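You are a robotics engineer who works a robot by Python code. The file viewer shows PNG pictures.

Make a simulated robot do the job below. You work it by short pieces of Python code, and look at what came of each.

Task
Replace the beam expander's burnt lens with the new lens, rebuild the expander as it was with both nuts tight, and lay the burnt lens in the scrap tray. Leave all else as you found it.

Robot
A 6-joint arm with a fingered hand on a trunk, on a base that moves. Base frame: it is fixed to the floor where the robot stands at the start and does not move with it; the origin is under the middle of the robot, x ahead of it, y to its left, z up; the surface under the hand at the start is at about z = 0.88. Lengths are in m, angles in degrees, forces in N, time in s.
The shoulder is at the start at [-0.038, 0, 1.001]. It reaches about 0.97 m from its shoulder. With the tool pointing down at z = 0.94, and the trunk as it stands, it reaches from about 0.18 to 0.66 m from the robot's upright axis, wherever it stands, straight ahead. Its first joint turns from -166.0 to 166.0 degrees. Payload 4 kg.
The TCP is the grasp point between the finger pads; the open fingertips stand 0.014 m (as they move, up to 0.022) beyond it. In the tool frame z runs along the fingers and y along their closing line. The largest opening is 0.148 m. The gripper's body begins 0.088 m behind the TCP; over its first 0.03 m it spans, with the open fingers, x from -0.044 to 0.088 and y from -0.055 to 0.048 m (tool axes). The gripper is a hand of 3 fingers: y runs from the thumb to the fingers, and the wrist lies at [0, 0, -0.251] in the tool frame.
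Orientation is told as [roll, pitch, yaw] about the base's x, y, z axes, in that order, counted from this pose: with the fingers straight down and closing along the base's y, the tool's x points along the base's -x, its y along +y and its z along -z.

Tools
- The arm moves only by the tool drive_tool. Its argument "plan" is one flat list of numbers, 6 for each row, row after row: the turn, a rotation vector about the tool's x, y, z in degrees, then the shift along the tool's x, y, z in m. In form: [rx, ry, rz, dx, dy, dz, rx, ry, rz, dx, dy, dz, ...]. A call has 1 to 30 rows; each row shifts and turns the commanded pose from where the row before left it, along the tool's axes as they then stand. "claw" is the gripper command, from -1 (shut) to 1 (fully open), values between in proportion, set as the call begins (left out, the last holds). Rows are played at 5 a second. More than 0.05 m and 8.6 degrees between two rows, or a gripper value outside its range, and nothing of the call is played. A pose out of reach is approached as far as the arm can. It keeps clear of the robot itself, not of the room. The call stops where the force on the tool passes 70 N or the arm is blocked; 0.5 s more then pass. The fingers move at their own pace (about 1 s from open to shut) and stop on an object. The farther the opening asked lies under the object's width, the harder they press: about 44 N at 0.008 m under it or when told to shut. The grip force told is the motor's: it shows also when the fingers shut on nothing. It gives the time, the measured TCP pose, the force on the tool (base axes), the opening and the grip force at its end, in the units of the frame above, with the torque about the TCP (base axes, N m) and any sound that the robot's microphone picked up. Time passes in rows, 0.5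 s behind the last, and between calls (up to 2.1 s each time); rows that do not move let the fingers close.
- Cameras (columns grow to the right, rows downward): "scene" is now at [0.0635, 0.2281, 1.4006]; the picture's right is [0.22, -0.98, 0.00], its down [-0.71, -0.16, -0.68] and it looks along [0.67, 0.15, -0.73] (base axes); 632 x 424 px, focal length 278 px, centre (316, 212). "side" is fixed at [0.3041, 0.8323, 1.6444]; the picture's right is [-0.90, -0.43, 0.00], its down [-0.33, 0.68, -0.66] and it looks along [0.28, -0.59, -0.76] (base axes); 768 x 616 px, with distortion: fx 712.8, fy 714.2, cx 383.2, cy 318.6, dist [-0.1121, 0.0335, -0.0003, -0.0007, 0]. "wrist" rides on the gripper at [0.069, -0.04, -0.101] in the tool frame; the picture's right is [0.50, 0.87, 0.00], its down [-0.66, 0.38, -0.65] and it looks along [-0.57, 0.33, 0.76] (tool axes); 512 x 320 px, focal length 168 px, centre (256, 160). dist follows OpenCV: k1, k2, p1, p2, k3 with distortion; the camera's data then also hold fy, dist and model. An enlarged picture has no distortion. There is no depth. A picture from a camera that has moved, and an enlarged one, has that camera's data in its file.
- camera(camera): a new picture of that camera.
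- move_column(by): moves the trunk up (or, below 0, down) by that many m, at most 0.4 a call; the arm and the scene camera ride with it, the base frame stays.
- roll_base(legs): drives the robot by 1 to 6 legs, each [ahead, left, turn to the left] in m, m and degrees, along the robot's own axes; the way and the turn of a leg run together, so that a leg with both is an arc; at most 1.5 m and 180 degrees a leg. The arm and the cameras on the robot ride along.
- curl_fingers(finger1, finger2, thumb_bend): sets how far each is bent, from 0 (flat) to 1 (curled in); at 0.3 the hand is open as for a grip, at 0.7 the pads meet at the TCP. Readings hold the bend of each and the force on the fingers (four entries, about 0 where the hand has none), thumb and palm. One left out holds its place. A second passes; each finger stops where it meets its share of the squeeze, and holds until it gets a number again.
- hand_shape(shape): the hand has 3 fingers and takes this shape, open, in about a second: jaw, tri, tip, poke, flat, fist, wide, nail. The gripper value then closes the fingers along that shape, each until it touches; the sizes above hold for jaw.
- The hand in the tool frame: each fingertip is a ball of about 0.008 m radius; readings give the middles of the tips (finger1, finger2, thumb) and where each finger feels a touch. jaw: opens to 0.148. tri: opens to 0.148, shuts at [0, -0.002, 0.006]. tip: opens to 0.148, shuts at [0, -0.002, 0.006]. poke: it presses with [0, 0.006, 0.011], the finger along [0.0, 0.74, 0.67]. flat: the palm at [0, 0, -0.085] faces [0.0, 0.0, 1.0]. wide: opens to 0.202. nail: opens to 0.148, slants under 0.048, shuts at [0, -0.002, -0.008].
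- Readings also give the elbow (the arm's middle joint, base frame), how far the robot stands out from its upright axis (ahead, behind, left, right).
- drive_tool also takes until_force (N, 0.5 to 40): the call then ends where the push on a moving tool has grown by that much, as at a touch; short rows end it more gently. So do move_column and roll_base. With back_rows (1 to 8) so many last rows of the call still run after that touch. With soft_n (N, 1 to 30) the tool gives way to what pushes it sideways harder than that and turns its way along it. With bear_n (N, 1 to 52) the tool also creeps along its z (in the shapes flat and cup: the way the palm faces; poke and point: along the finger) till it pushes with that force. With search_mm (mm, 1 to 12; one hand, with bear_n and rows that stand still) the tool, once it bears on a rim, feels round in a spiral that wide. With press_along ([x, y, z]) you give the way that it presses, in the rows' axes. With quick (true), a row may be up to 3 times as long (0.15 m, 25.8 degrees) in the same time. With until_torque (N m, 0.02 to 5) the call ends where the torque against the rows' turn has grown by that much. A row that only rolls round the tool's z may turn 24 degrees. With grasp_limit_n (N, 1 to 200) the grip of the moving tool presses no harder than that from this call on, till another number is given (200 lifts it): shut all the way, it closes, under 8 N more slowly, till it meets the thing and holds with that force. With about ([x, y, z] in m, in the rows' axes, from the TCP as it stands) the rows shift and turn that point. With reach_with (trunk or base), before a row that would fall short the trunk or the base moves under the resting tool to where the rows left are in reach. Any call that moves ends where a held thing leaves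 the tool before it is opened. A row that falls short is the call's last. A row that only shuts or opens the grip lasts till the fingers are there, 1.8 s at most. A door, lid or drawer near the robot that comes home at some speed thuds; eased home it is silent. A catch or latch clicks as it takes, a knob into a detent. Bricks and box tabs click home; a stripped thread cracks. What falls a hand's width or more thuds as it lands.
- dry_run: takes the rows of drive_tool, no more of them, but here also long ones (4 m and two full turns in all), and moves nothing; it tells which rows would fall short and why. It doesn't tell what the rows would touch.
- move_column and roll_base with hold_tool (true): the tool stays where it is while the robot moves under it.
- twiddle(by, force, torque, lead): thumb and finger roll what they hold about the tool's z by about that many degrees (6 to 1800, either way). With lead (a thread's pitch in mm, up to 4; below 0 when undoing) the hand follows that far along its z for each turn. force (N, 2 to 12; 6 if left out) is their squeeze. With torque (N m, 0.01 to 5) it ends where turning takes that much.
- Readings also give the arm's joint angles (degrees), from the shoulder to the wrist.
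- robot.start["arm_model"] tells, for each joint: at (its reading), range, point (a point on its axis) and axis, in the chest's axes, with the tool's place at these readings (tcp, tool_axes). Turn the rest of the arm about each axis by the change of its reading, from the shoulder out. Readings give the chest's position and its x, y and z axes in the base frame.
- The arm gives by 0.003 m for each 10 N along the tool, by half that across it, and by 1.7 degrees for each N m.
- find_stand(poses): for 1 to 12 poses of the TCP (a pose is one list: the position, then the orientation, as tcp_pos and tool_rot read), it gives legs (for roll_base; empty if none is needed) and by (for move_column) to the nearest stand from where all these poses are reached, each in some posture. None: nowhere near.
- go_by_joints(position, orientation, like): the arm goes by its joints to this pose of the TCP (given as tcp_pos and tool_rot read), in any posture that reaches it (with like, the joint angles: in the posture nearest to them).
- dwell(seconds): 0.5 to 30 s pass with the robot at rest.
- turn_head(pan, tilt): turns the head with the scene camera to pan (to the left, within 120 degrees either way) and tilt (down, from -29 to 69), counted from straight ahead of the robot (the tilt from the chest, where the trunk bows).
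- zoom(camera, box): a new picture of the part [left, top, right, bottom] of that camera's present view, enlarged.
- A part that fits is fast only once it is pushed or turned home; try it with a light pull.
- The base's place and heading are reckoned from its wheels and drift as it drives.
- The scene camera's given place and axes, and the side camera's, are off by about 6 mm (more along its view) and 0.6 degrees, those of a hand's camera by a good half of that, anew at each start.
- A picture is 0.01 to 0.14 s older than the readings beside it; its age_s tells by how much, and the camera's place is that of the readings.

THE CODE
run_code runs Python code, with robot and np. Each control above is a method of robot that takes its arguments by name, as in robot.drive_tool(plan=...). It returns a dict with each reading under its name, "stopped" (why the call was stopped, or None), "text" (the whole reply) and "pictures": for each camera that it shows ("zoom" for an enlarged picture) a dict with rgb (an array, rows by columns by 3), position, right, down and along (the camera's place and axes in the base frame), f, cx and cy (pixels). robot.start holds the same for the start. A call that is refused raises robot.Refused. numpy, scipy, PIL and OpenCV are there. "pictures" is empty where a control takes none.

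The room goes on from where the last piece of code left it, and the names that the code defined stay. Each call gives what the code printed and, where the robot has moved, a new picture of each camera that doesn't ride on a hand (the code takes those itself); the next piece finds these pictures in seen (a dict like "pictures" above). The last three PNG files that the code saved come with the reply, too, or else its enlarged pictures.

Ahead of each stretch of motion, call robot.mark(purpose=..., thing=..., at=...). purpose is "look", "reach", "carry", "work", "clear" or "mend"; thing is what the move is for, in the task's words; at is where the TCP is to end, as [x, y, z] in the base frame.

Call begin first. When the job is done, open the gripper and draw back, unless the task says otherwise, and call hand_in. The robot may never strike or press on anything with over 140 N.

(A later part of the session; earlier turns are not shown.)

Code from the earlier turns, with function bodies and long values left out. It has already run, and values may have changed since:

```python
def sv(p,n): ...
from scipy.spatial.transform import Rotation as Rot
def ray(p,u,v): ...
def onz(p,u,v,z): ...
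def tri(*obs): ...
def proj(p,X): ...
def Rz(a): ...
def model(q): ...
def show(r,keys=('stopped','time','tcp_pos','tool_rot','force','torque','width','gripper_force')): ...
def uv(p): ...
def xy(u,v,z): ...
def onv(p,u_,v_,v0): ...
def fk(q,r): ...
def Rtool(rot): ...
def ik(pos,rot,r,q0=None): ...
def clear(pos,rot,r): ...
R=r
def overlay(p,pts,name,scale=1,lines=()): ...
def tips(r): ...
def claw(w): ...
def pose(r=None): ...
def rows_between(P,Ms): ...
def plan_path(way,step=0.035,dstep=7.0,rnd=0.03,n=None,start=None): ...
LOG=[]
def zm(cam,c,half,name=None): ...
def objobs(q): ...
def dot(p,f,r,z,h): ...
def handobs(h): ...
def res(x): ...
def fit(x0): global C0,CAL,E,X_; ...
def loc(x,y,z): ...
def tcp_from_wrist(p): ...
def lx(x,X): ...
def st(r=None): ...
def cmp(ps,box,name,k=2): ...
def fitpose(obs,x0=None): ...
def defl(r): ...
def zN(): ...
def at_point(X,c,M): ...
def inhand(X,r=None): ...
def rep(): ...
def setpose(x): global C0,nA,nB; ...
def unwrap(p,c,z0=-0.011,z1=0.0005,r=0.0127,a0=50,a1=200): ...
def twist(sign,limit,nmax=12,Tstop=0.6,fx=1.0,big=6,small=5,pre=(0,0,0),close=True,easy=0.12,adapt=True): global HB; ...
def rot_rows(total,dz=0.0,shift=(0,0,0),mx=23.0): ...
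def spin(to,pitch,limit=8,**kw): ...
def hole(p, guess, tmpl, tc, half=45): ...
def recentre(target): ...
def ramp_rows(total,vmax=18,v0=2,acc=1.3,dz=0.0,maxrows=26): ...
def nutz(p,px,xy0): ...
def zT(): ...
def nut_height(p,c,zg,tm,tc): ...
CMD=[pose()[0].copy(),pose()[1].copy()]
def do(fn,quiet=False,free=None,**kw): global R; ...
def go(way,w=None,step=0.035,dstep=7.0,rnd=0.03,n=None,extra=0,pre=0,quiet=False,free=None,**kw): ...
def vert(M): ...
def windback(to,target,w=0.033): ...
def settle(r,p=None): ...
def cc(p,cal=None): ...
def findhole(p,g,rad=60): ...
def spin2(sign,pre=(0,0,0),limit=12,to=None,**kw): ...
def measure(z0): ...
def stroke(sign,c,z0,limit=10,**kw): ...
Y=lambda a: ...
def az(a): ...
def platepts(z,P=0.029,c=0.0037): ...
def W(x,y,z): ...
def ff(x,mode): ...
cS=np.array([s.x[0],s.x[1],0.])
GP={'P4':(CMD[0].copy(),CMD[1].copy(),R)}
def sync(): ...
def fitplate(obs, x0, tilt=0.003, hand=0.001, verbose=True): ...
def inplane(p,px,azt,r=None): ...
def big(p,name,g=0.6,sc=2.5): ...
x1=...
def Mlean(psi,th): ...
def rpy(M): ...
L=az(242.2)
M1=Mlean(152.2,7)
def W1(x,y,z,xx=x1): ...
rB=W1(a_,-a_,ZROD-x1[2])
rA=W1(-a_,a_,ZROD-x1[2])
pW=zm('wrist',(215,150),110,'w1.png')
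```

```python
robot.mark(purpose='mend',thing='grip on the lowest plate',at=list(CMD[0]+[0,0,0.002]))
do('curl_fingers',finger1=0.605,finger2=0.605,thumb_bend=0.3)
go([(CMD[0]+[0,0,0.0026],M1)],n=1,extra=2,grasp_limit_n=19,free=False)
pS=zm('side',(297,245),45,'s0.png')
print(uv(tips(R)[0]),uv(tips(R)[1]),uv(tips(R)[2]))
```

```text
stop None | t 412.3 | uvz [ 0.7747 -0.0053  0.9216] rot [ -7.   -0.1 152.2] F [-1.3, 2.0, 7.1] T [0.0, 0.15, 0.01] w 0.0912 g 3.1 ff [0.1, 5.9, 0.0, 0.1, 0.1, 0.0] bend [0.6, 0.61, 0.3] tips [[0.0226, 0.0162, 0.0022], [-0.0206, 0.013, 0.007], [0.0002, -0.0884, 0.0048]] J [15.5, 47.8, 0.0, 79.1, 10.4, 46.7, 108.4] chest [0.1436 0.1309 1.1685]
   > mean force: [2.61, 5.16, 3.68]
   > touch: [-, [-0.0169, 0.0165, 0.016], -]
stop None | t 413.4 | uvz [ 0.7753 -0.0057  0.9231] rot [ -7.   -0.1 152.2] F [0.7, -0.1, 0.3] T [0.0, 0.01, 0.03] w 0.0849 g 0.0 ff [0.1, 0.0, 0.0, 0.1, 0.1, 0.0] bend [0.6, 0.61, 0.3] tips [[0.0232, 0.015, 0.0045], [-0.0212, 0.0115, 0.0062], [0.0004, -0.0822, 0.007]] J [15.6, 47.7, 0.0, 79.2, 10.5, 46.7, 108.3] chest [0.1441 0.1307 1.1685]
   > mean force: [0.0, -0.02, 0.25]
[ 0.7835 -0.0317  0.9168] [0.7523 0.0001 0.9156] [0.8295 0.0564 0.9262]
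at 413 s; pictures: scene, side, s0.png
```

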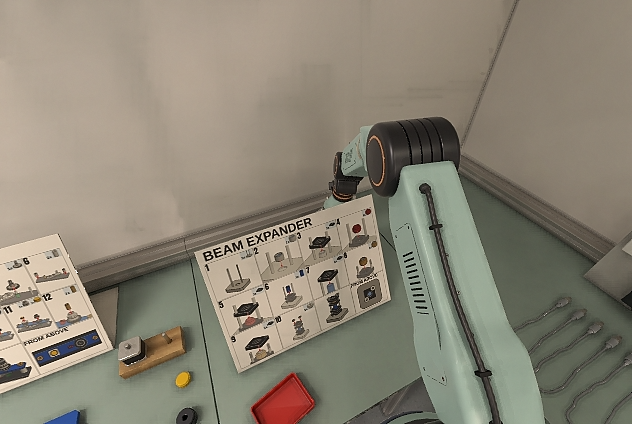

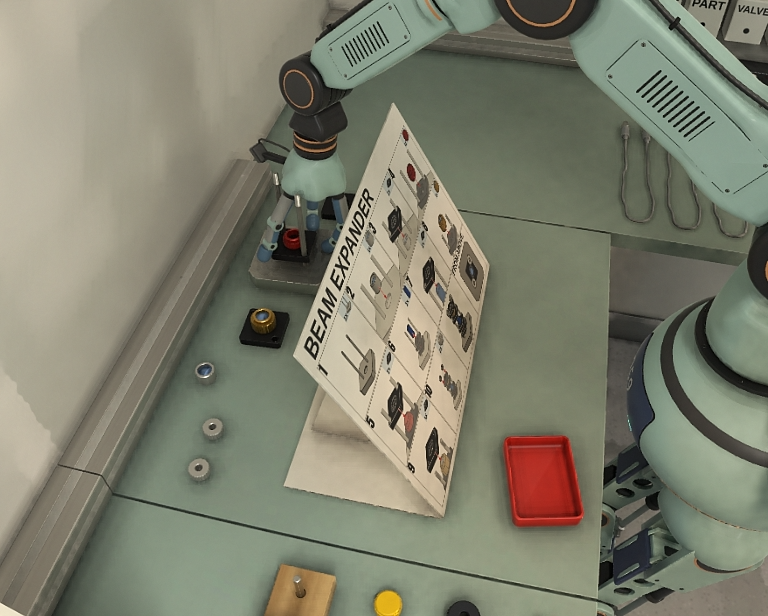

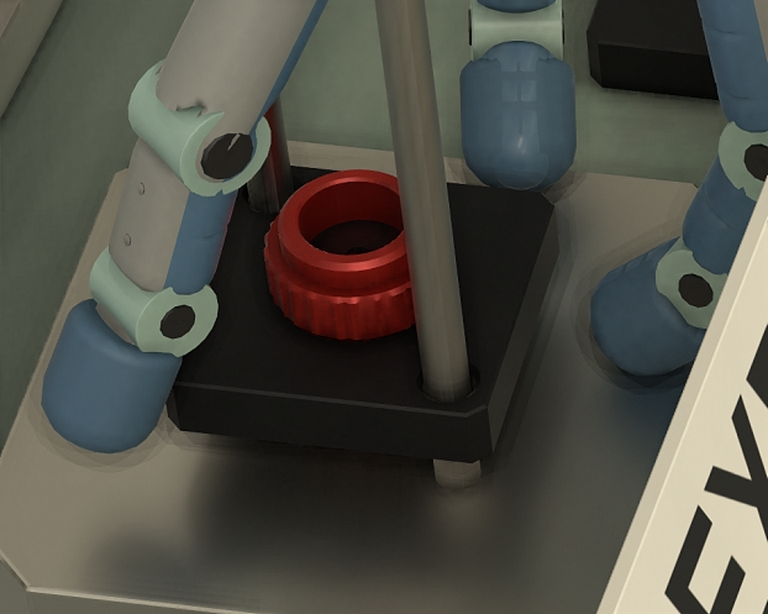

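```python
do('drive_tool',plan=[0.0]*6*5,free=False)
print(uv(tips(R)[0]),uv(tips(R)[1]),uv(tips(R)[2]))
if max(R['finger forces'])<0.5 and R['fingertips'][2][1]<-0.084:
    robot.mark(purpose='reach',thing='lowest plate with the red ring',at=list(CMD[0]))
    do('curl_fingers',finger1=0.78,finger2=0.78,thumb_bend=0.55)
    print(uv(tips(R)[0]),uv(tips(R)[1]),uv(tips(R)[2]))
pW=zm('wrist',(215,150),110,'w1.png');pS=zm('side',(297,245),45,'s1.png')
```

```text
stop None | t 414.7 | uvz [ 0.7753 -0.0057  0.9231] rot [ -7.   -0.1 152.2] F [0.8, 0.5, 0.7] T [-0.01, -0.02, -0.03] w 0.0885 g 0.1 ff [0.1, 0.1, 0.1, 0.1, 0.0, 0.0] bend [0.6, 0.6, 0.3] tips [[0.0227, 0.0143, 0.0061], [-0.0229, 0.0124, 0.0066], [0.0003, -0.0863, 0.0056]] J [15.6, 47.7, 0.0, 79.2, 10.5, 46.7, 108.3] chest [0.1441 0.1307 1.1685]
   > mean force: [0.01, 0.1, -0.01]
[ 0.7836 -0.0307  0.9153] [0.7504 0.0005 0.9151] [0.8319 0.0594 0.9281]
stop None | t 415.8 | uvz [ 0.7772 -0.0035  0.9238] rot [ -7.4  -0.1 152.2] F [2.2, 6.1, 3.6] T [0.08, -0.07, 0.02] w 0.0678 g 16.9 ff [7.4, 8.4, 0.0, 0.0, 17.7, 0.0] bend [0.68, 0.67, 0.34] tips [[0.0117, 0.0076, 0.0026], [-0.0116, 0.0086, 0.0039], [0.0006, -0.0732, 0.0085]] J [15.5, 47.6, 0.0, 79.1, 10.8, 46.6, 108.2] chest [0.1445 0.1322 1.1697]
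   > mean force: [1.69, 2.62, 0.95]
   > touch: [[0.0079, 0.0039, 0.004], [-0.0079, 0.0046, 0.0034], [0.0004, -0.067, 0.0062]]
[ 0.7814 -0.0166  0.9203] [ 0.7632 -0.002   0.9189] [0.8258 0.0518 0.9248]
at 416 s; pictures: scene, side, w1.png, s1.png
```

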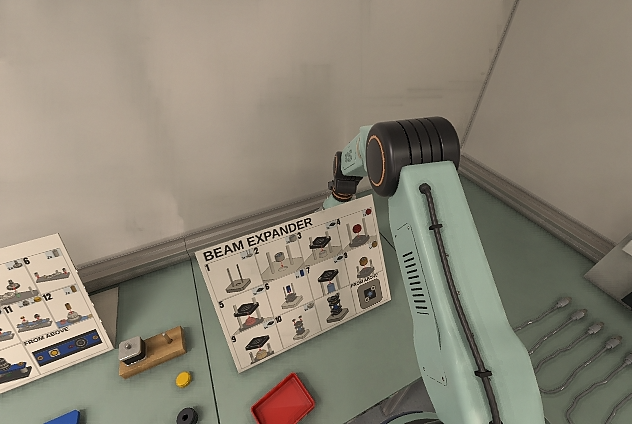

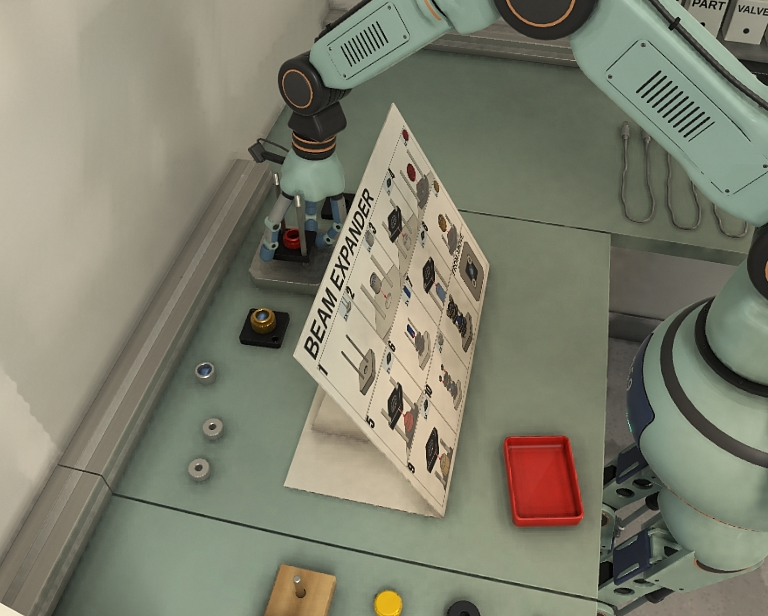

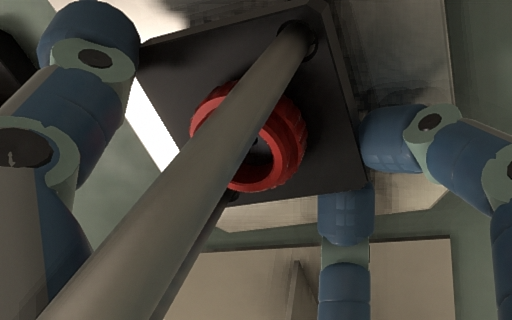

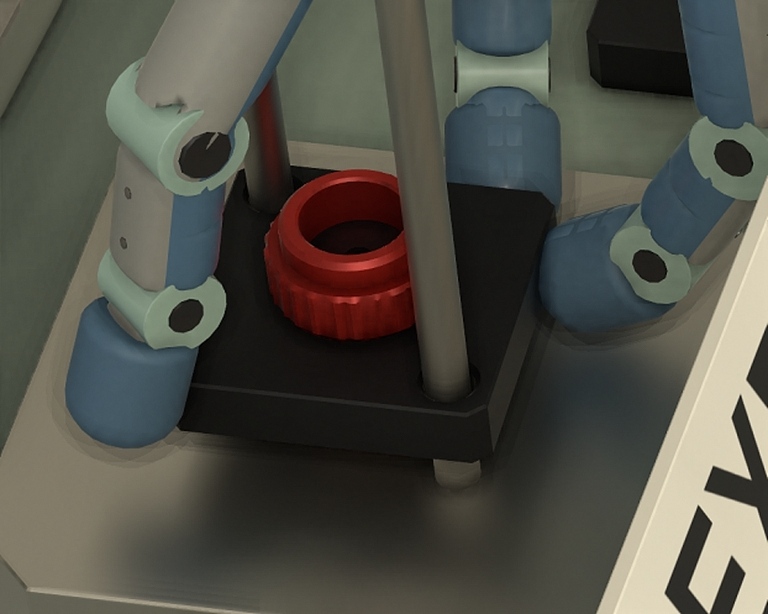

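```python
go([(CMD[0]-0.0022*L+[0,0,0.0005],CMD[1])],n=1,extra=2,free=False)
print(uv(tips(R)[0]),uv(tips(R)[1]),uv(tips(R)[2]),'rods in hand',inhand(rA),inhand(rB))
pW=zm('wrist',(215,150),110,'w1.png');pS=zm('side',(297,225),70,'s1.png')
```

```text
stop None | t 416.5 | uvz [ 0.7769 -0.0027  0.924 ] rot [ -7.4  -0.1 152.2] F [1.4, 1.8, 2.0] T [0.09, -0.09, 0.0] w 0.0675 g 16.7 ff [8.1, 8.9, 0.0, 0.0, 15.8, 0.0] bend [0.68, 0.67, 0.33] tips [[0.0115, 0.0087, 0.0027], [-0.012, 0.0088, 0.0038], [-0.0001, -0.072, 0.0085]] J [15.4, 47.7, 0.0, 78.9, 10.8, 46.8, 108.3] chest [0.1435 0.1324 1.169 ]
   > mean force: [1.22, 2.38, 2.36]
   > touch: [[0.0085, 0.0057, 0.0043], [-0.0074, 0.006, 0.004], [-0.0002, -0.0671, 0.007]]
[ 0.7802 -0.0165  0.9202] [ 0.7625 -0.0011  0.9192] [0.8242 0.0522 0.9248] rods in hand [-0.0295 -0.0424 -0.1071] [ 0.0293 -0.0423 -0.1072]
at 417 s; pictures: scene, side, w1.png, s1.png
```

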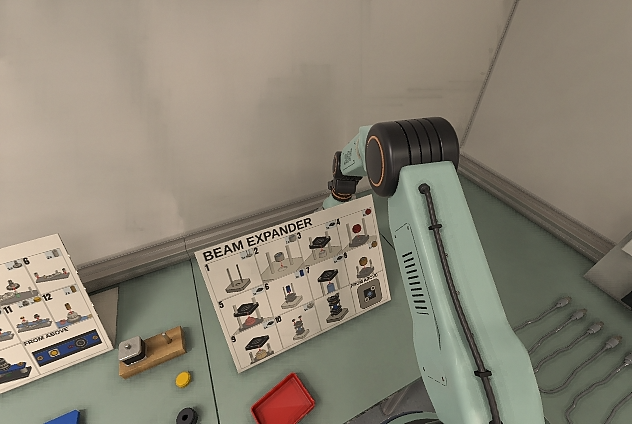

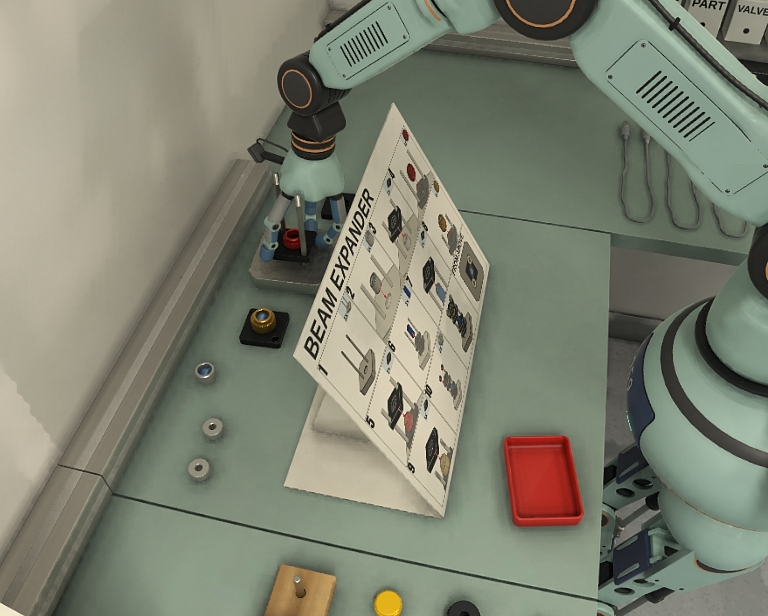

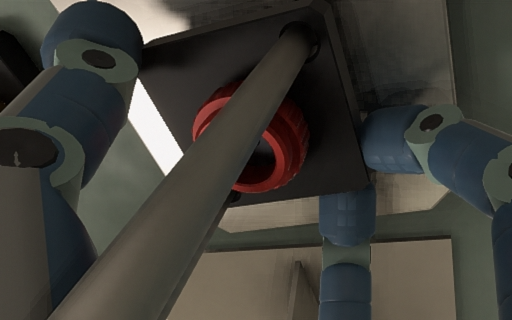

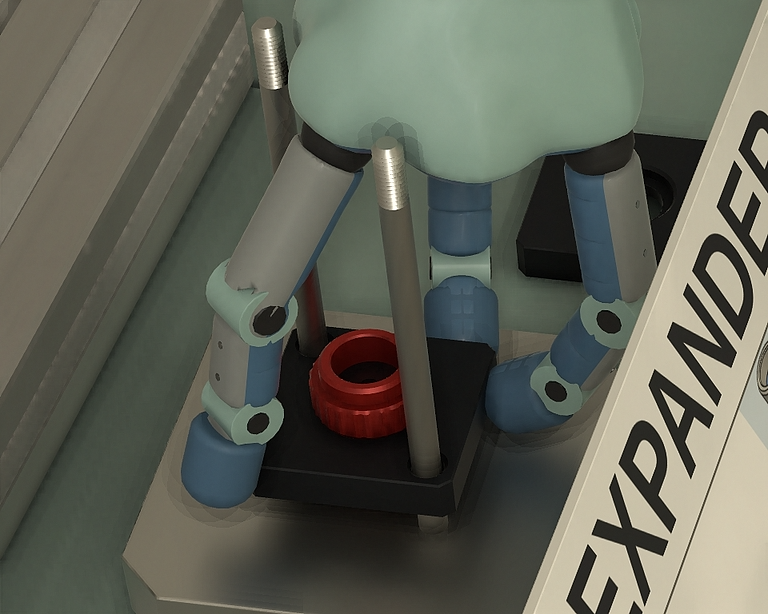

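```python
K1=xy(0.735,-0.15,0)
robot.mark(purpose='carry',thing='lowest plate with the red ring',at=list(K1+[0,0,0.9]))
GP['P1']=(CMD[0].copy(),CMD[1].copy(),R,pW)
go([(CMD[0]-0.0012*L+[0,0,0.006],CMD[1]),(CMD[0]-0.0012*L+[0,0,0.032],CMD[1])],step=0.005,rnd=0.002,until_force=7,free=False)
print(uv(tips(R)[0]),uv(tips(R)[1]),uv(tips(R)[2]),'rods in hand',inhand(rA),inhand(rB))
pW=zm('wrist',(215,150),110,'w1.png');pS=zm('side',(297,235),50,'s1.png')
```

```text
stop None | t 418.8 | uvz [ 0.7776 -0.0021  0.9541] rot [ -7.1  -0.1 152.2] F [1.3, 2.0, -2.9] T [-0.04, 0.0, -0.01] w 0.0672 g 15.7 ff [8.0, 8.7, 0.0, 0.1, 15.1, 0.0] bend [0.67, 0.67, 0.33] tips [[0.0115, 0.0087, 0.0027], [-0.012, 0.0088, 0.0038], [0.0003, -0.0722, 0.0094]] J [15.3, 45.0, 0.0, 78.5, 9.9, 49.9, 109.4] chest [0.1438 0.1325 1.169 ]
   > touch: [[0.0079, 0.0054, 0.0043], [-0.0079, 0.0061, 0.0041], [-0.0002, -0.0655, 0.0067]]
[ 0.7808 -0.0158  0.9504] [ 0.7631 -0.0005  0.9493] [0.8254 0.0529 0.9537] rods in hand [-0.0296 -0.0372 -0.0775] [ 0.0292 -0.0371 -0.0776]
at 419 s; pictures: scene, side, w1.png, s1.png
```

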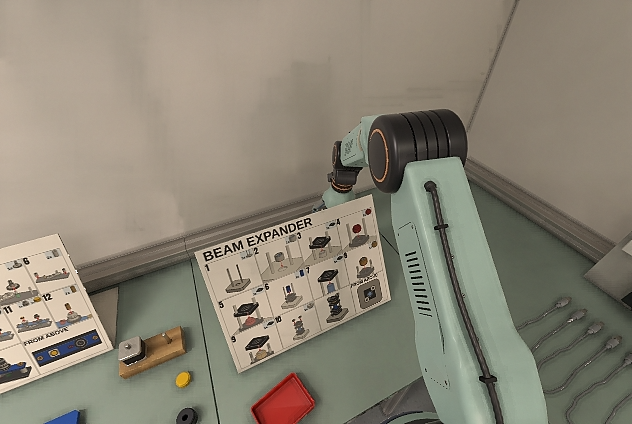

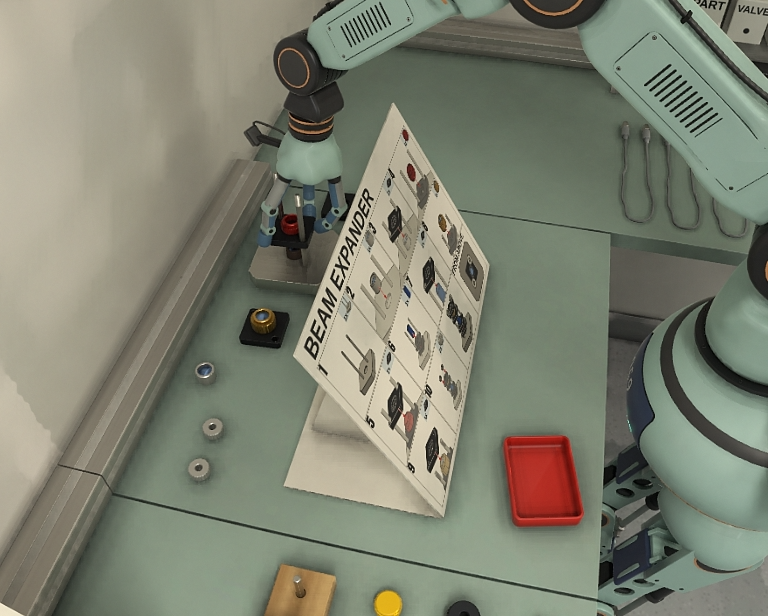

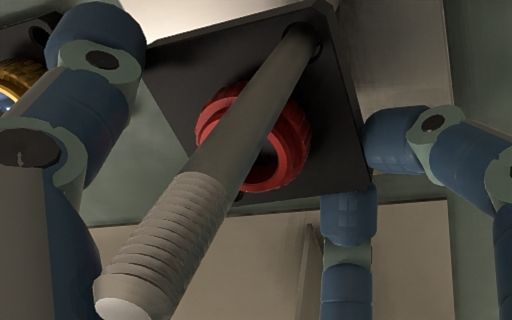

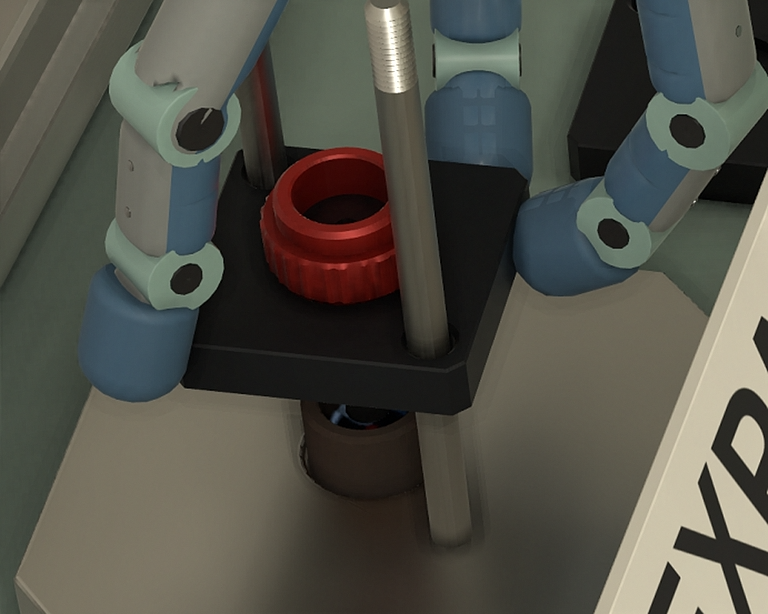

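```python
GP['P1mid']=(CMD[0].copy(),CMD[1].copy(),R,pW,pS)
go([(CMD[0]-0.0014*L+[0,0,0.012],CMD[1]),(CMD[0]-0.0014*L+[0,0,0.106],CMD[1])],step=0.007,rnd=0.004,until_force=7,free=False)
print(uv(tips(R)[0]),uv(tips(R)[1]),uv(tips(R)[2]),'rods in hand',inhand(rA),inhand(rB))
pW=zm('wrist',(215,150),110,'w1.png');pS=zm('side',(287,180),45,'s1.png');pS2=zm('side',(292,250),30,'s2.png')
big(pW,'w1.png',0.6,2.5)
```

```text
stop None | t 424.0 | uvz [ 0.778  -0.0026  1.0608] rot [ -7.1  -0.1 152.2] F [0.1, -0.2, -1.4] T [-0.01, 0.02, 0.02] w 0.0671 g 15.5 ff [8.8, 9.1, 0.1, 0.0, 13.6, 0.1] bend [0.67, 0.66, 0.33] tips [[0.0117, 0.0093, 0.0043], [-0.0119, 0.0123, 0.004], [0.0003, -0.0701, 0.0096]] J [15.5, 37.5, 0.0, 73.6, 8.6, 62.3, 111.7] chest [0.1436 0.1322 1.169 ]
   > touch: [[0.0081, 0.0059, 0.0039], [-0.0092, 0.0067, 0.0041], [0.0001, -0.0649, 0.0088]]
[ 0.7812 -0.0168  1.0554] [ 0.7613 -0.0037  1.0553] [0.8244 0.0508 1.0599] rods in hand [-0.03   -0.0242  0.0284] [ 0.0288 -0.0241  0.0283]
at 424 s; pictures: scene, side, s1.png, s2.png, w1.png
```

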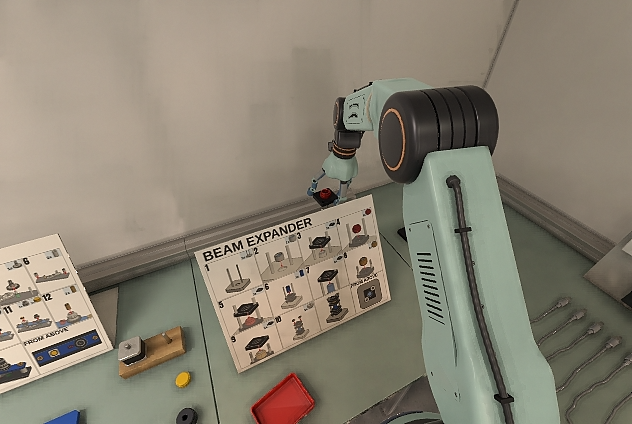

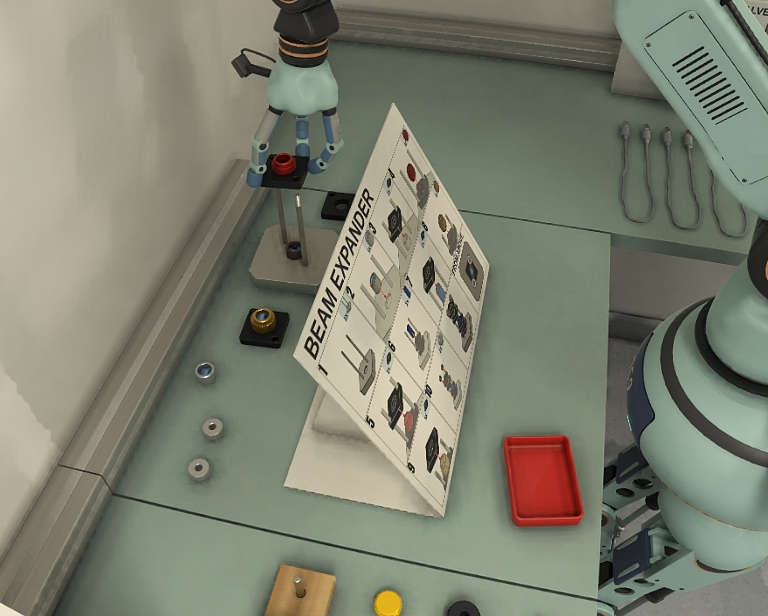

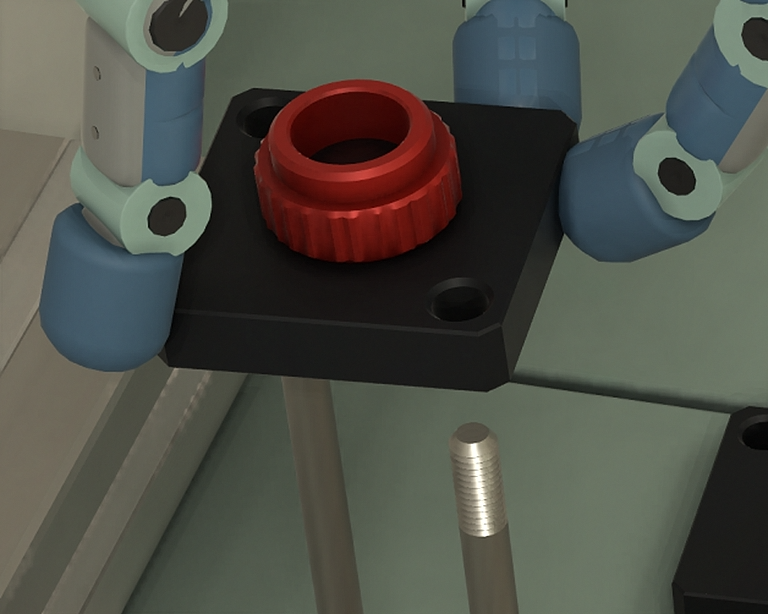

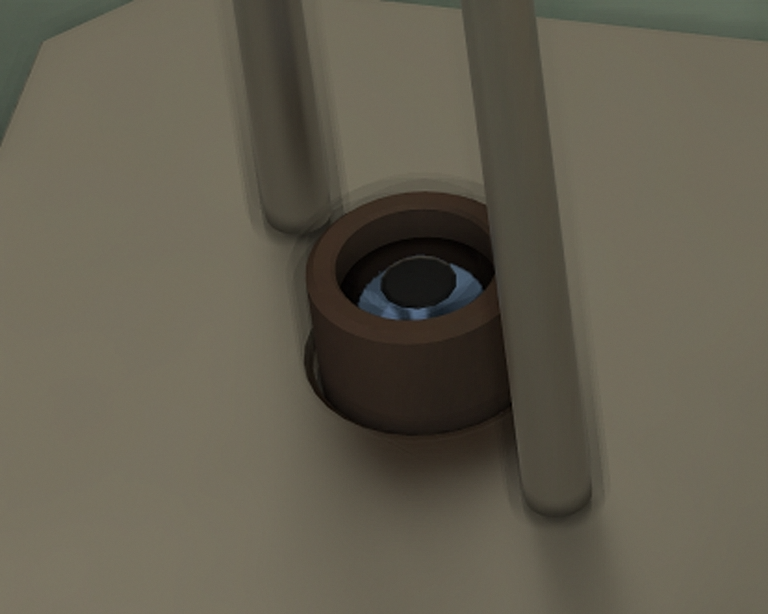

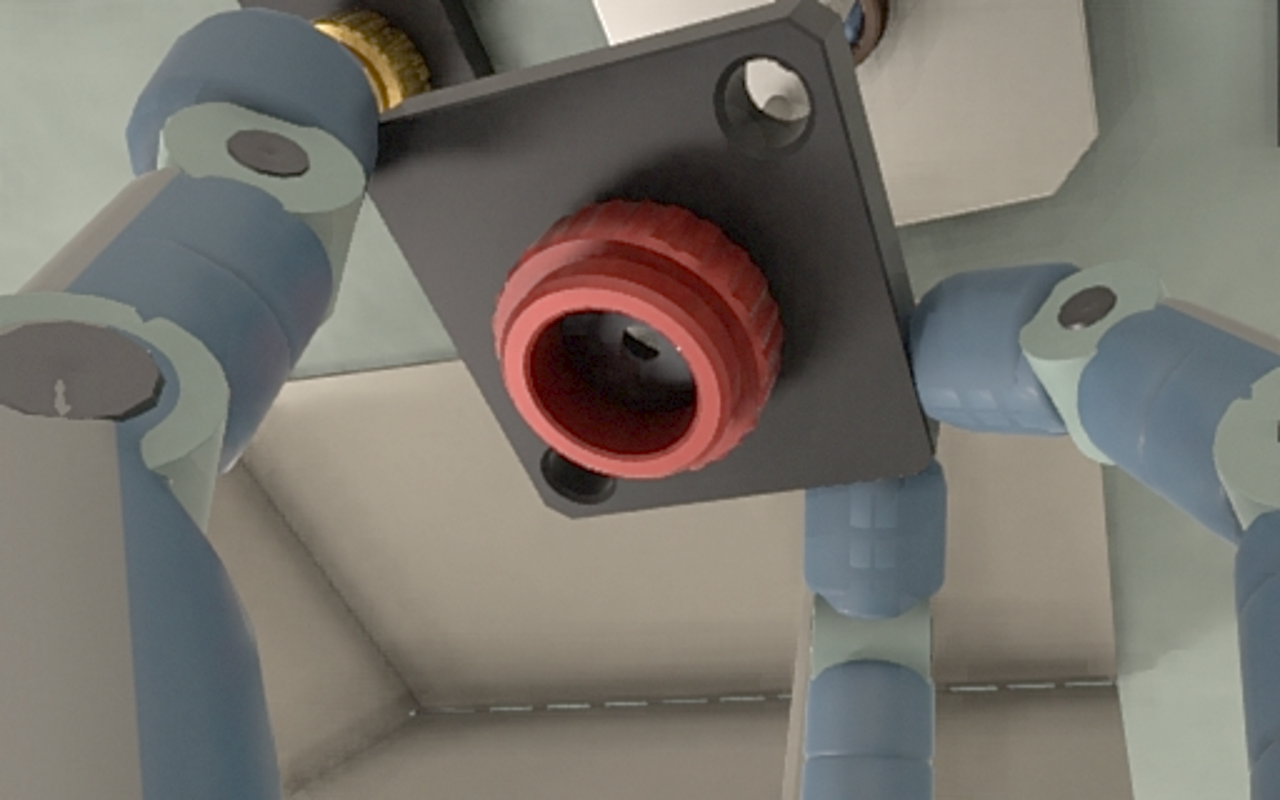

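```python
xh=fitplate([(pW,2.5,[((785,18),'(P,-P+c,0)'),((825,43),'(P-c,-P,0)'),((932,455),'(-P+c,-P,0)'),((915,476),'(-P,-P+c,0)'),((573,519),'(-P,P-c,0)'),((546,502),'(-P+c,P,0)'),((765,107),'(a,-a,0)')]),
 (pS,1,[((232,97),'(P,-P+c,0)'),((250,88),'(P-c,-P,0)'),((562,111),'(-P+c,-P,0)'),((578,123),'(-P,-P+c,0)'),((502,325),'(-P,P-c,0)'),((479,333),'(-P+c,P,0)'),((509,381),'(-P,P-c,-t)'),((487,392),'(-P+c,P,-t)'),((168,366),'(P-c,P,-t)'),((461,299),'(-a,a,0)')])],[cS[0],cS[1],1.062,17.3],tilt=0.1)
def plateM(x): return Rot.from_rotvec([x[4],x[5],0]).as_matrix()@Rz(x[3])
P0,M0=pose()
cP1=M0.T@(xh[:3]-xh[6:9]-P0);RP1=M0.T@plateM(xh)
print('in hand',cP1,'tilt about L-normal / L',np.degrees(np.r_[xh[4:6],0]@np.array([np.cross([0,0,1],L),L]).T))
GP['P1up']=(CMD[0].copy(),CMD[1].copy(),R,pW,pS,cP1,RP1)
# P4 as parked
P4p,M4p=GP['P4free'][:2];p4=GP['P4free'][3]
x4=fitplate([(p4,1,[((130,104),'(P-c,P,0)'),((137,90),'(P,P-c,0)'),((331,45),'(P,-P+c,0)'),((346,55),'(P-c,-P,0)'),((365,201),'(-P+c,-P,0)'),((358,208),'(-P,-P+c,0)'),((207,234),'(-P,P-c,0)'),((197,231),'(-P+c,P,0)'),((315,77),'(a,-a,0)'),((212,216),'(-a,a,0)')])],[P4p[0],P4p[1],0.891,17.3],hand=1e-5)
```

```text
plate [0.7947 0.0182 1.0609] yaw 17.2 tilt [-1.19  1.13] hand off [0.0001 0.0002 0.0013] rms 1.24
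[ 1.   0.4 -1.5 -0.3  1.2 -1.3  1.  -1.2 -0.8 -0.6 -0.9  2.1 -0.   1.  -1.4  0.5  3.4 -0.4  0.3 -1.  -1.8 -0.3 -0.3  0.1 -0.7  2.9  1.  -1.5 -0.2
 -1.7  1.1 -0.8 -1.3  2.4 -0.2  0.2  0.1  0.2  1.3]
in hand [-0.001  -0.026   0.0044] tilt about L-normal / L [-1.5794 -0.4464]
plate [ 0.7629 -0.1207  0.8909] yaw 16.55 tilt [-0.15 -0.29] hand off [-0. -0.  0.] rms 1.86
[ 1.7 -1.6 -1.3  2.   0.4 -1.  -1.9 -3.9 -1.1 -0.4 -3.9  1.8  0.8  1.5 -1.4 -1.1  3.1  2.   3.3  1.5 -0.9 -1.7 -0.  -0.   0. ]
at 424 s; pictures: none, as the robot has not moved
```

```python
sync()
Mp=Rz(61.8)@RP1.T;Lp=az(286.8)
cp=np.r_[x4[:2],0]+0.004*Lp+[0,0,0.9016]
Tp=cp-Mp@cP1
print(uv(Tp),rpy(Mp),clear(Tp,rpy(Mp),R))
robot.mark(purpose='carry',thing='lowest plate with the red ring',at=list(Tp))
Mmid=Rz(40)@RP1.T
go([(xy(0.772,-0.10,1.062),Mmid),(Tp+[0,0,0.12],Mp),(Tp+[0,0,0.012],Mp)],step=0.024,dstep=5,rnd=0.035,free=False)
P0,M0=pose();print('err',P0-(Tp+[0,0,0.012]))
pW=zm('wrist',(215,150),110,'w1.png');big(pW,'w1.png',0.6,2.5);pS=zm('side',(335,195),45,'s1.png')
```

```text
[ 0.7659 -0.1509  0.9021] [  -8.6679    0.3615 -163.192 ] (array([28.5, 61.6, -0. , 54.6, 10.5, 64.9, 52.9]), np.float64(0.0), np.float64(0.063))
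stop None | t 427.8 | uvz [ 0.7648 -0.1505  0.9133] rot [  -9.     0.3 -163.6] F [0.4, -0.9, -0.9] T [0.0, -0.03, 0.0] w 0.067 g 16.1 ff [8.8, 9.2, 0.1, 0.1, 13.5, 0.0] bend [0.67, 0.66, 0.33] tips [[0.0117, 0.0093, 0.0043], [-0.0119, 0.0123, 0.004], [0.0003, -0.0701, 0.0096]] J [28.6, 60.6, 0.0, 54.7, 10.7, 66.0, 53.2] chest [0.1436 0.1322 1.169 ]
   > touch: [[0.0081, 0.0062, 0.0041], [-0.009, 0.0074, 0.0033], [0.0003, -0.0648, 0.0095]]
err [-0.0011  0.0001 -0.0007]
at 428 s; pictures: scene, side, w1.png, s1.png
```

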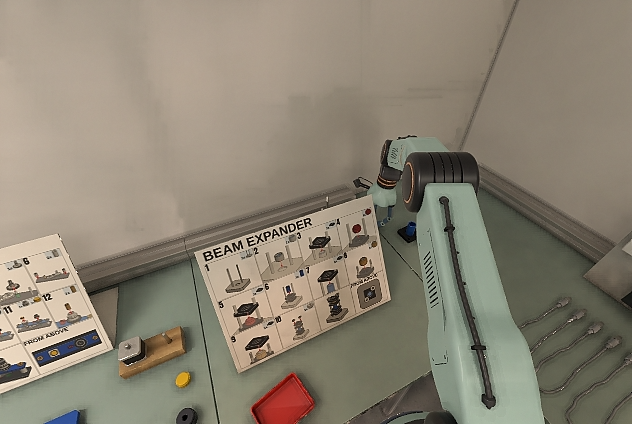

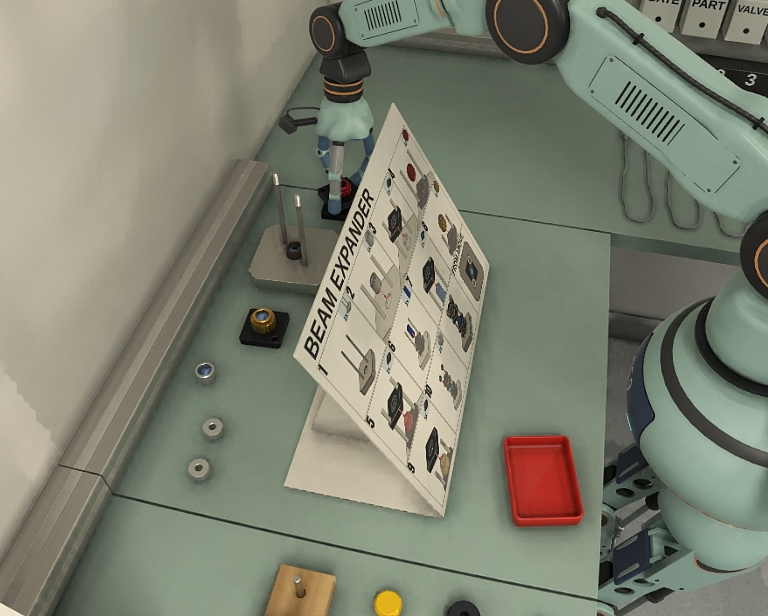

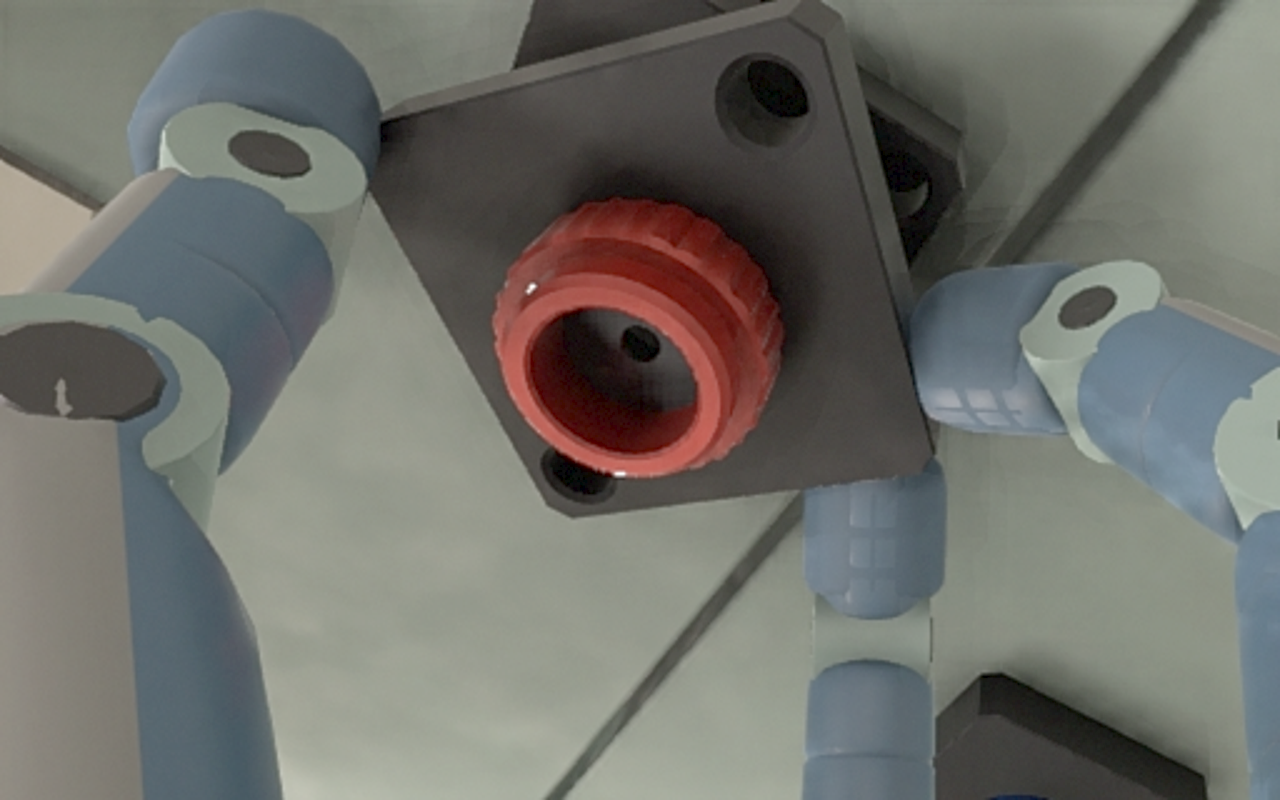

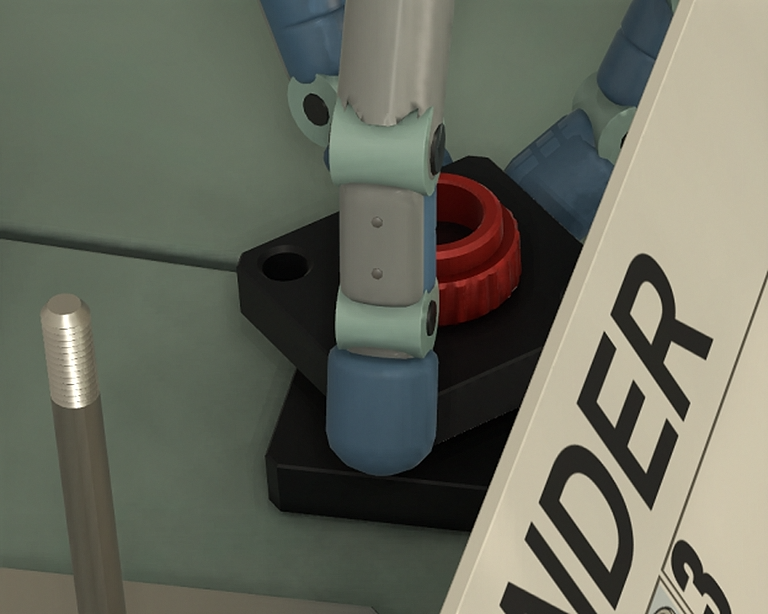

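```python
go([(CMD[0]+[0.001,0,-0.016],CMD[1])],step=0.002,until_force=2.0)
pS=zm('side',(335,195),45,'s0.png')
if R['stopped'] and R['tcp_pos'][2]<0.904:
    GP['P1park']=(CMD[0].copy(),CMD[1].copy(),R,zm('wrist',(215,150),110))
    robot.mark(purpose='clear',thing='lowest plate with the red ring',at=list(CMD[0]+[0,0,0.04]))
    do('curl_fingers',finger1=0.625,finger2=0.625,thumb_bend=0.3)
    print(uv(tips(R)[0]),uv(tips(R)[1]),uv(tips(R)[2]))
pW=zm('wrist',(215,140),110,'w1.png');big(pW,'w1.png',0.6,2.5);pS=zm('side',(335,195),45,'s1.png')
```

```text
stop stopped in row 10: the force on the tool changed by as much as was asked; the commanded pose now lies on the row's line, as far along as the tool got | t 430.4 | uvz [ 0.766  -0.1507  0.9033] rot [  -9.     0.3 -163.3] F [-1.0, -0.6, 0.6] T [-0.04, -0.02, -0.02] w 0.067 g 15.9 ff [8.9, 9.3, 0.0, 0.1, 13.7, 0.0] bend [0.67, 0.66, 0.33] tips [[0.0117, 0.0093, 0.0043], [-0.0119, 0.0123, 0.004], [0.0003, -0.0701, 0.0096]] J [28.5, 61.7, 0.0, 54.1, 10.7, 65.5, 52.9] chest [0.1434 0.1322 1.169 ]
   > touch: [[0.0082, 0.0065, 0.0036], [-0.0089, 0.0071, 0.004], [0.0003, -0.0649, 0.0089]]
   > stopped in row 10: the force on the tool changed by as much as was asked; the commanded pose now lies on the row's line, as far along as the tool got
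stop None | t 431.6 | uvz [ 0.7659 -0.1506  0.9028] rot [  -9.     0.3 -163.3] F [-0.7, 0.8, -0.9] T [-0.01, -0.03, 0.02] w 0.0849 g 0.2 ff [0.1, 0.0, 0.1, 0.0, 0.1, 0.0] bend [0.62, 0.62, 0.31] tips [[0.0198, 0.0122, 0.0055], [-0.0204, 0.0125, 0.0061], [0.0003, -0.0863, 0.0051]] J [28.5, 61.8, 0.0, 54.1, 10.7, 65.5, 52.9] chest [0.1435 0.1322 1.169 ]
   > mean force: [-0.18, 0.06, 0.16]
[ 0.7864 -0.1605  0.8955] [ 0.7463 -0.1633  0.8947] [ 0.7606 -0.0648  0.9113]
at 432 s; pictures: scene, side, s0.png, w1.png, s1.png
```

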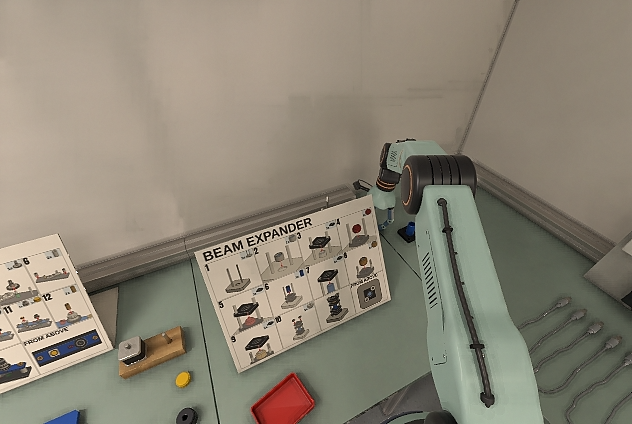

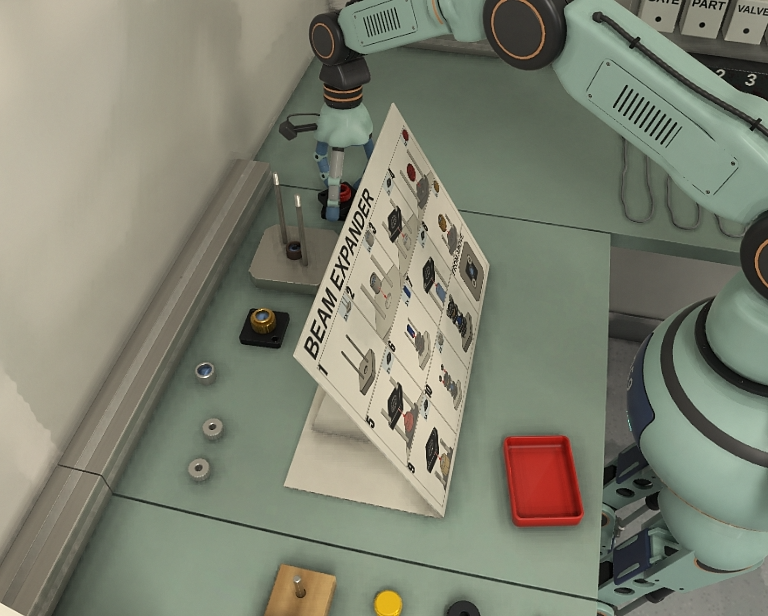

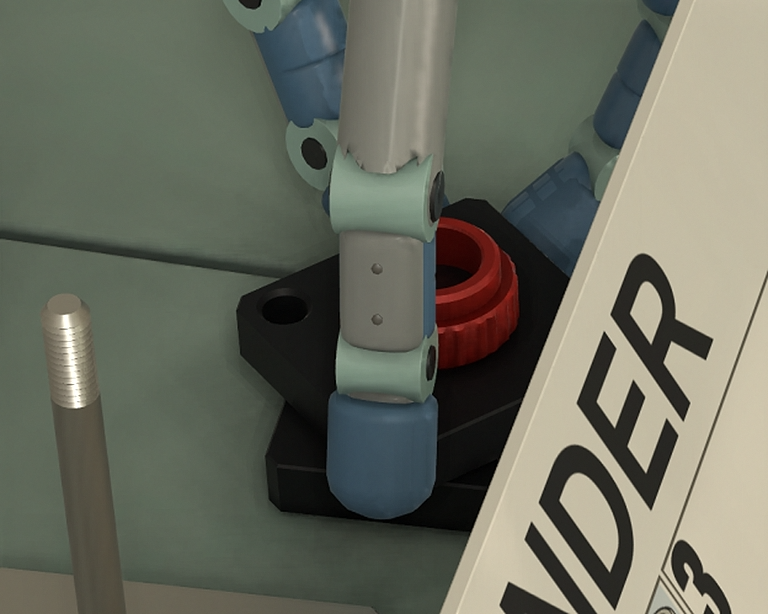

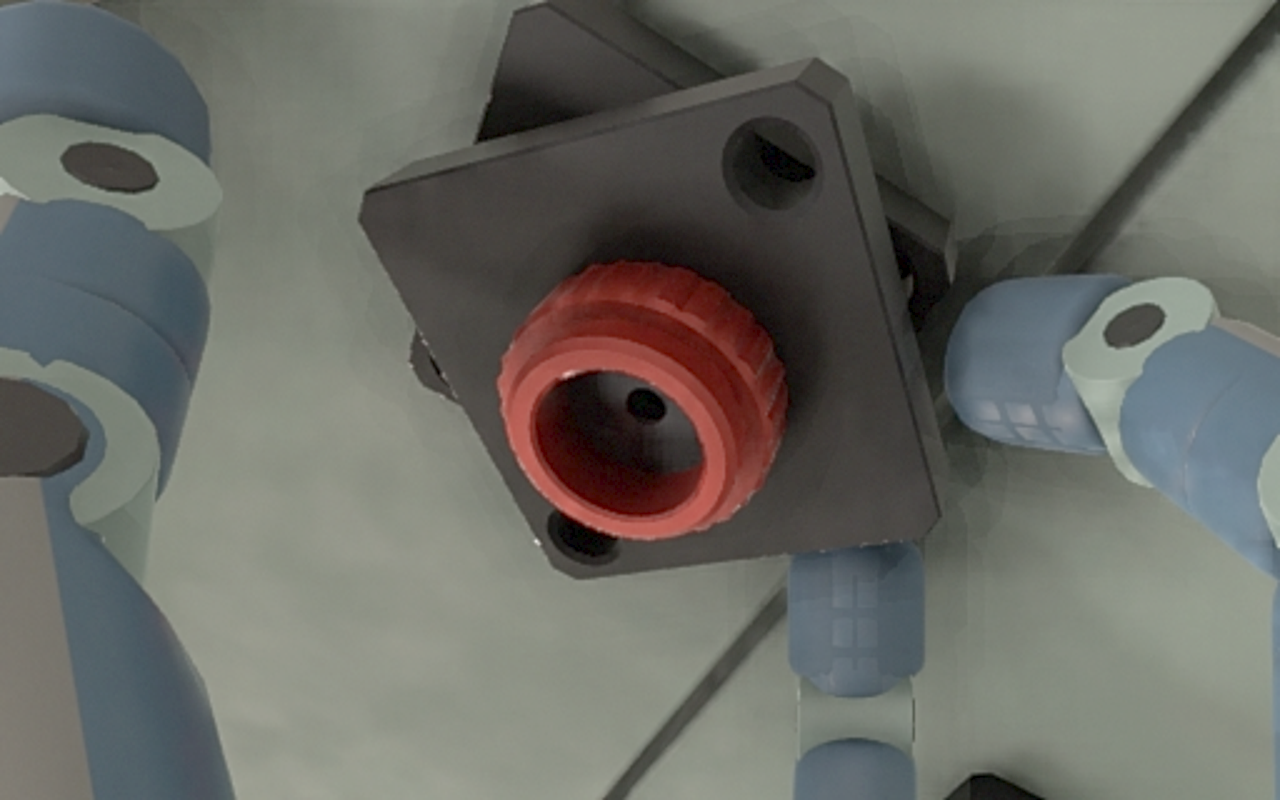

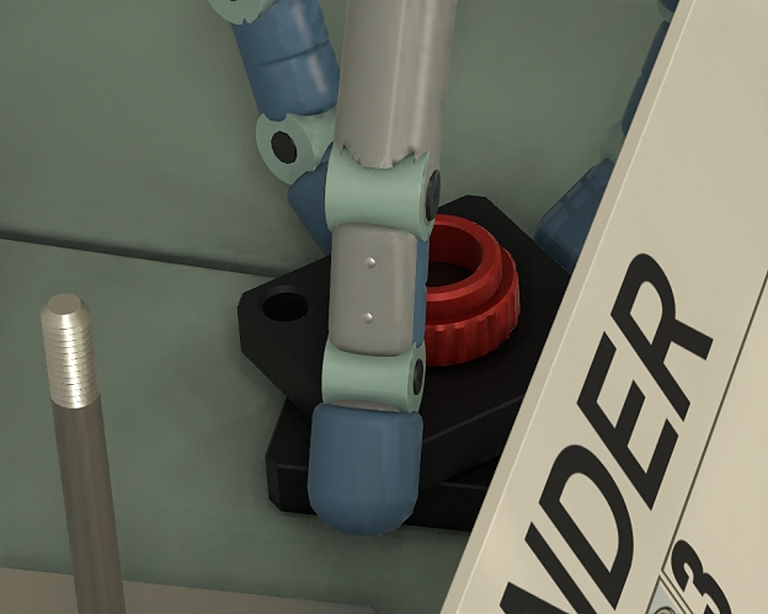

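```python
GP['P1free']=(pose()[0],pose()[1],R,pW)
x1p=fitplate([(pW,2.5,[((358,219),'(P-c,P,0)'),((365,191),'(P,P-c,0)'),((793,81),'(P,-P+c,0)'),((831,105),'(P-c,-P,0)'),((941,516),'(-P+c,-P,0)'),((922,537),'(-P,-P+c,0)'),((579,580),'(-P,P-c,0)'),((553,565),'(-P+c,P,0)'),((772,167),'(a,-a,0)')]),
 (pS,1,[((237,309),'(P,-P+c,0)'),((244,292),'(P-c,-P,0)')][:0]+[((286,303),'(a,-a,0)')])],[cp[0],cp[1],0.902,61.8])
cL=np.r_[x1[:2]-x1[6:8],0]
pL=zm('side',(292,250),30,'s2.png')
print('lens top',uv(onz(cc(pL),416,267,0.918)),uv(cL))
for th in (7,13,15,17,19):
    M=Mlean(152.2,th);T=cL+0.013*L+[0,0,0.917]
    q,e,d=clear(T,rpy(M),R);p,_,pts,ax=fk(q,R)
    print(th,q,e,d,uv(pts[5]),uv(pts[4]))
```

```text
plate [ 0.7644 -0.1259  0.9039] yaw 61.9 tilt [ 0.04 -0.11] hand off [ 0.0009 -0.0004  0.001 ] rms 0.82
[ 0.2  1.3  0.6 -1.2  0.3 -1.  -0.5 -0.9 -0.2 -0.3  1.1 -0.2 -0.4 -0.3 -1.3  0.7  0.   2.2  0.1  0.2  0.2 -0.6  0.9 -0.4  1. ]
lens top [0.7949 0.0186 0.918 ] [0.7956 0.0194 0.    ]
7 [ 13.9  49.2   0.   76.9   9.9  47.  110.4] 0.0 0.088 [ 0.7672 -0.0138  1.1663] [0.5934 0.0317 1.3179]
13 [ 16.1  48.2  -0.   80.2  18.9  43.6 101.5] 0.0 0.076 [ 0.7502 -0.0333  1.1609] [0.5843 0.0175 1.3195]
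15 [16.8 47.9  0.  81.1 22.2 42.8 98.3] 0.0 0.072 [ 0.745  -0.0395  1.1598] [0.5814 0.0131 1.3201]
17 [17.6 47.8  0.  82.1 25.6 42.1 94.9] 0.0 0.067 [ 0.7391 -0.0464  1.1562] [0.5786 0.0079 1.3191]
19 [18.3 47.6 -0.  83.  29.  41.6 91.4] 0.0 0.062 [ 0.7337 -0.0523  1.1541] [0.5758 0.0035 1.3191]
at 432 s; pictures: s2.png
```

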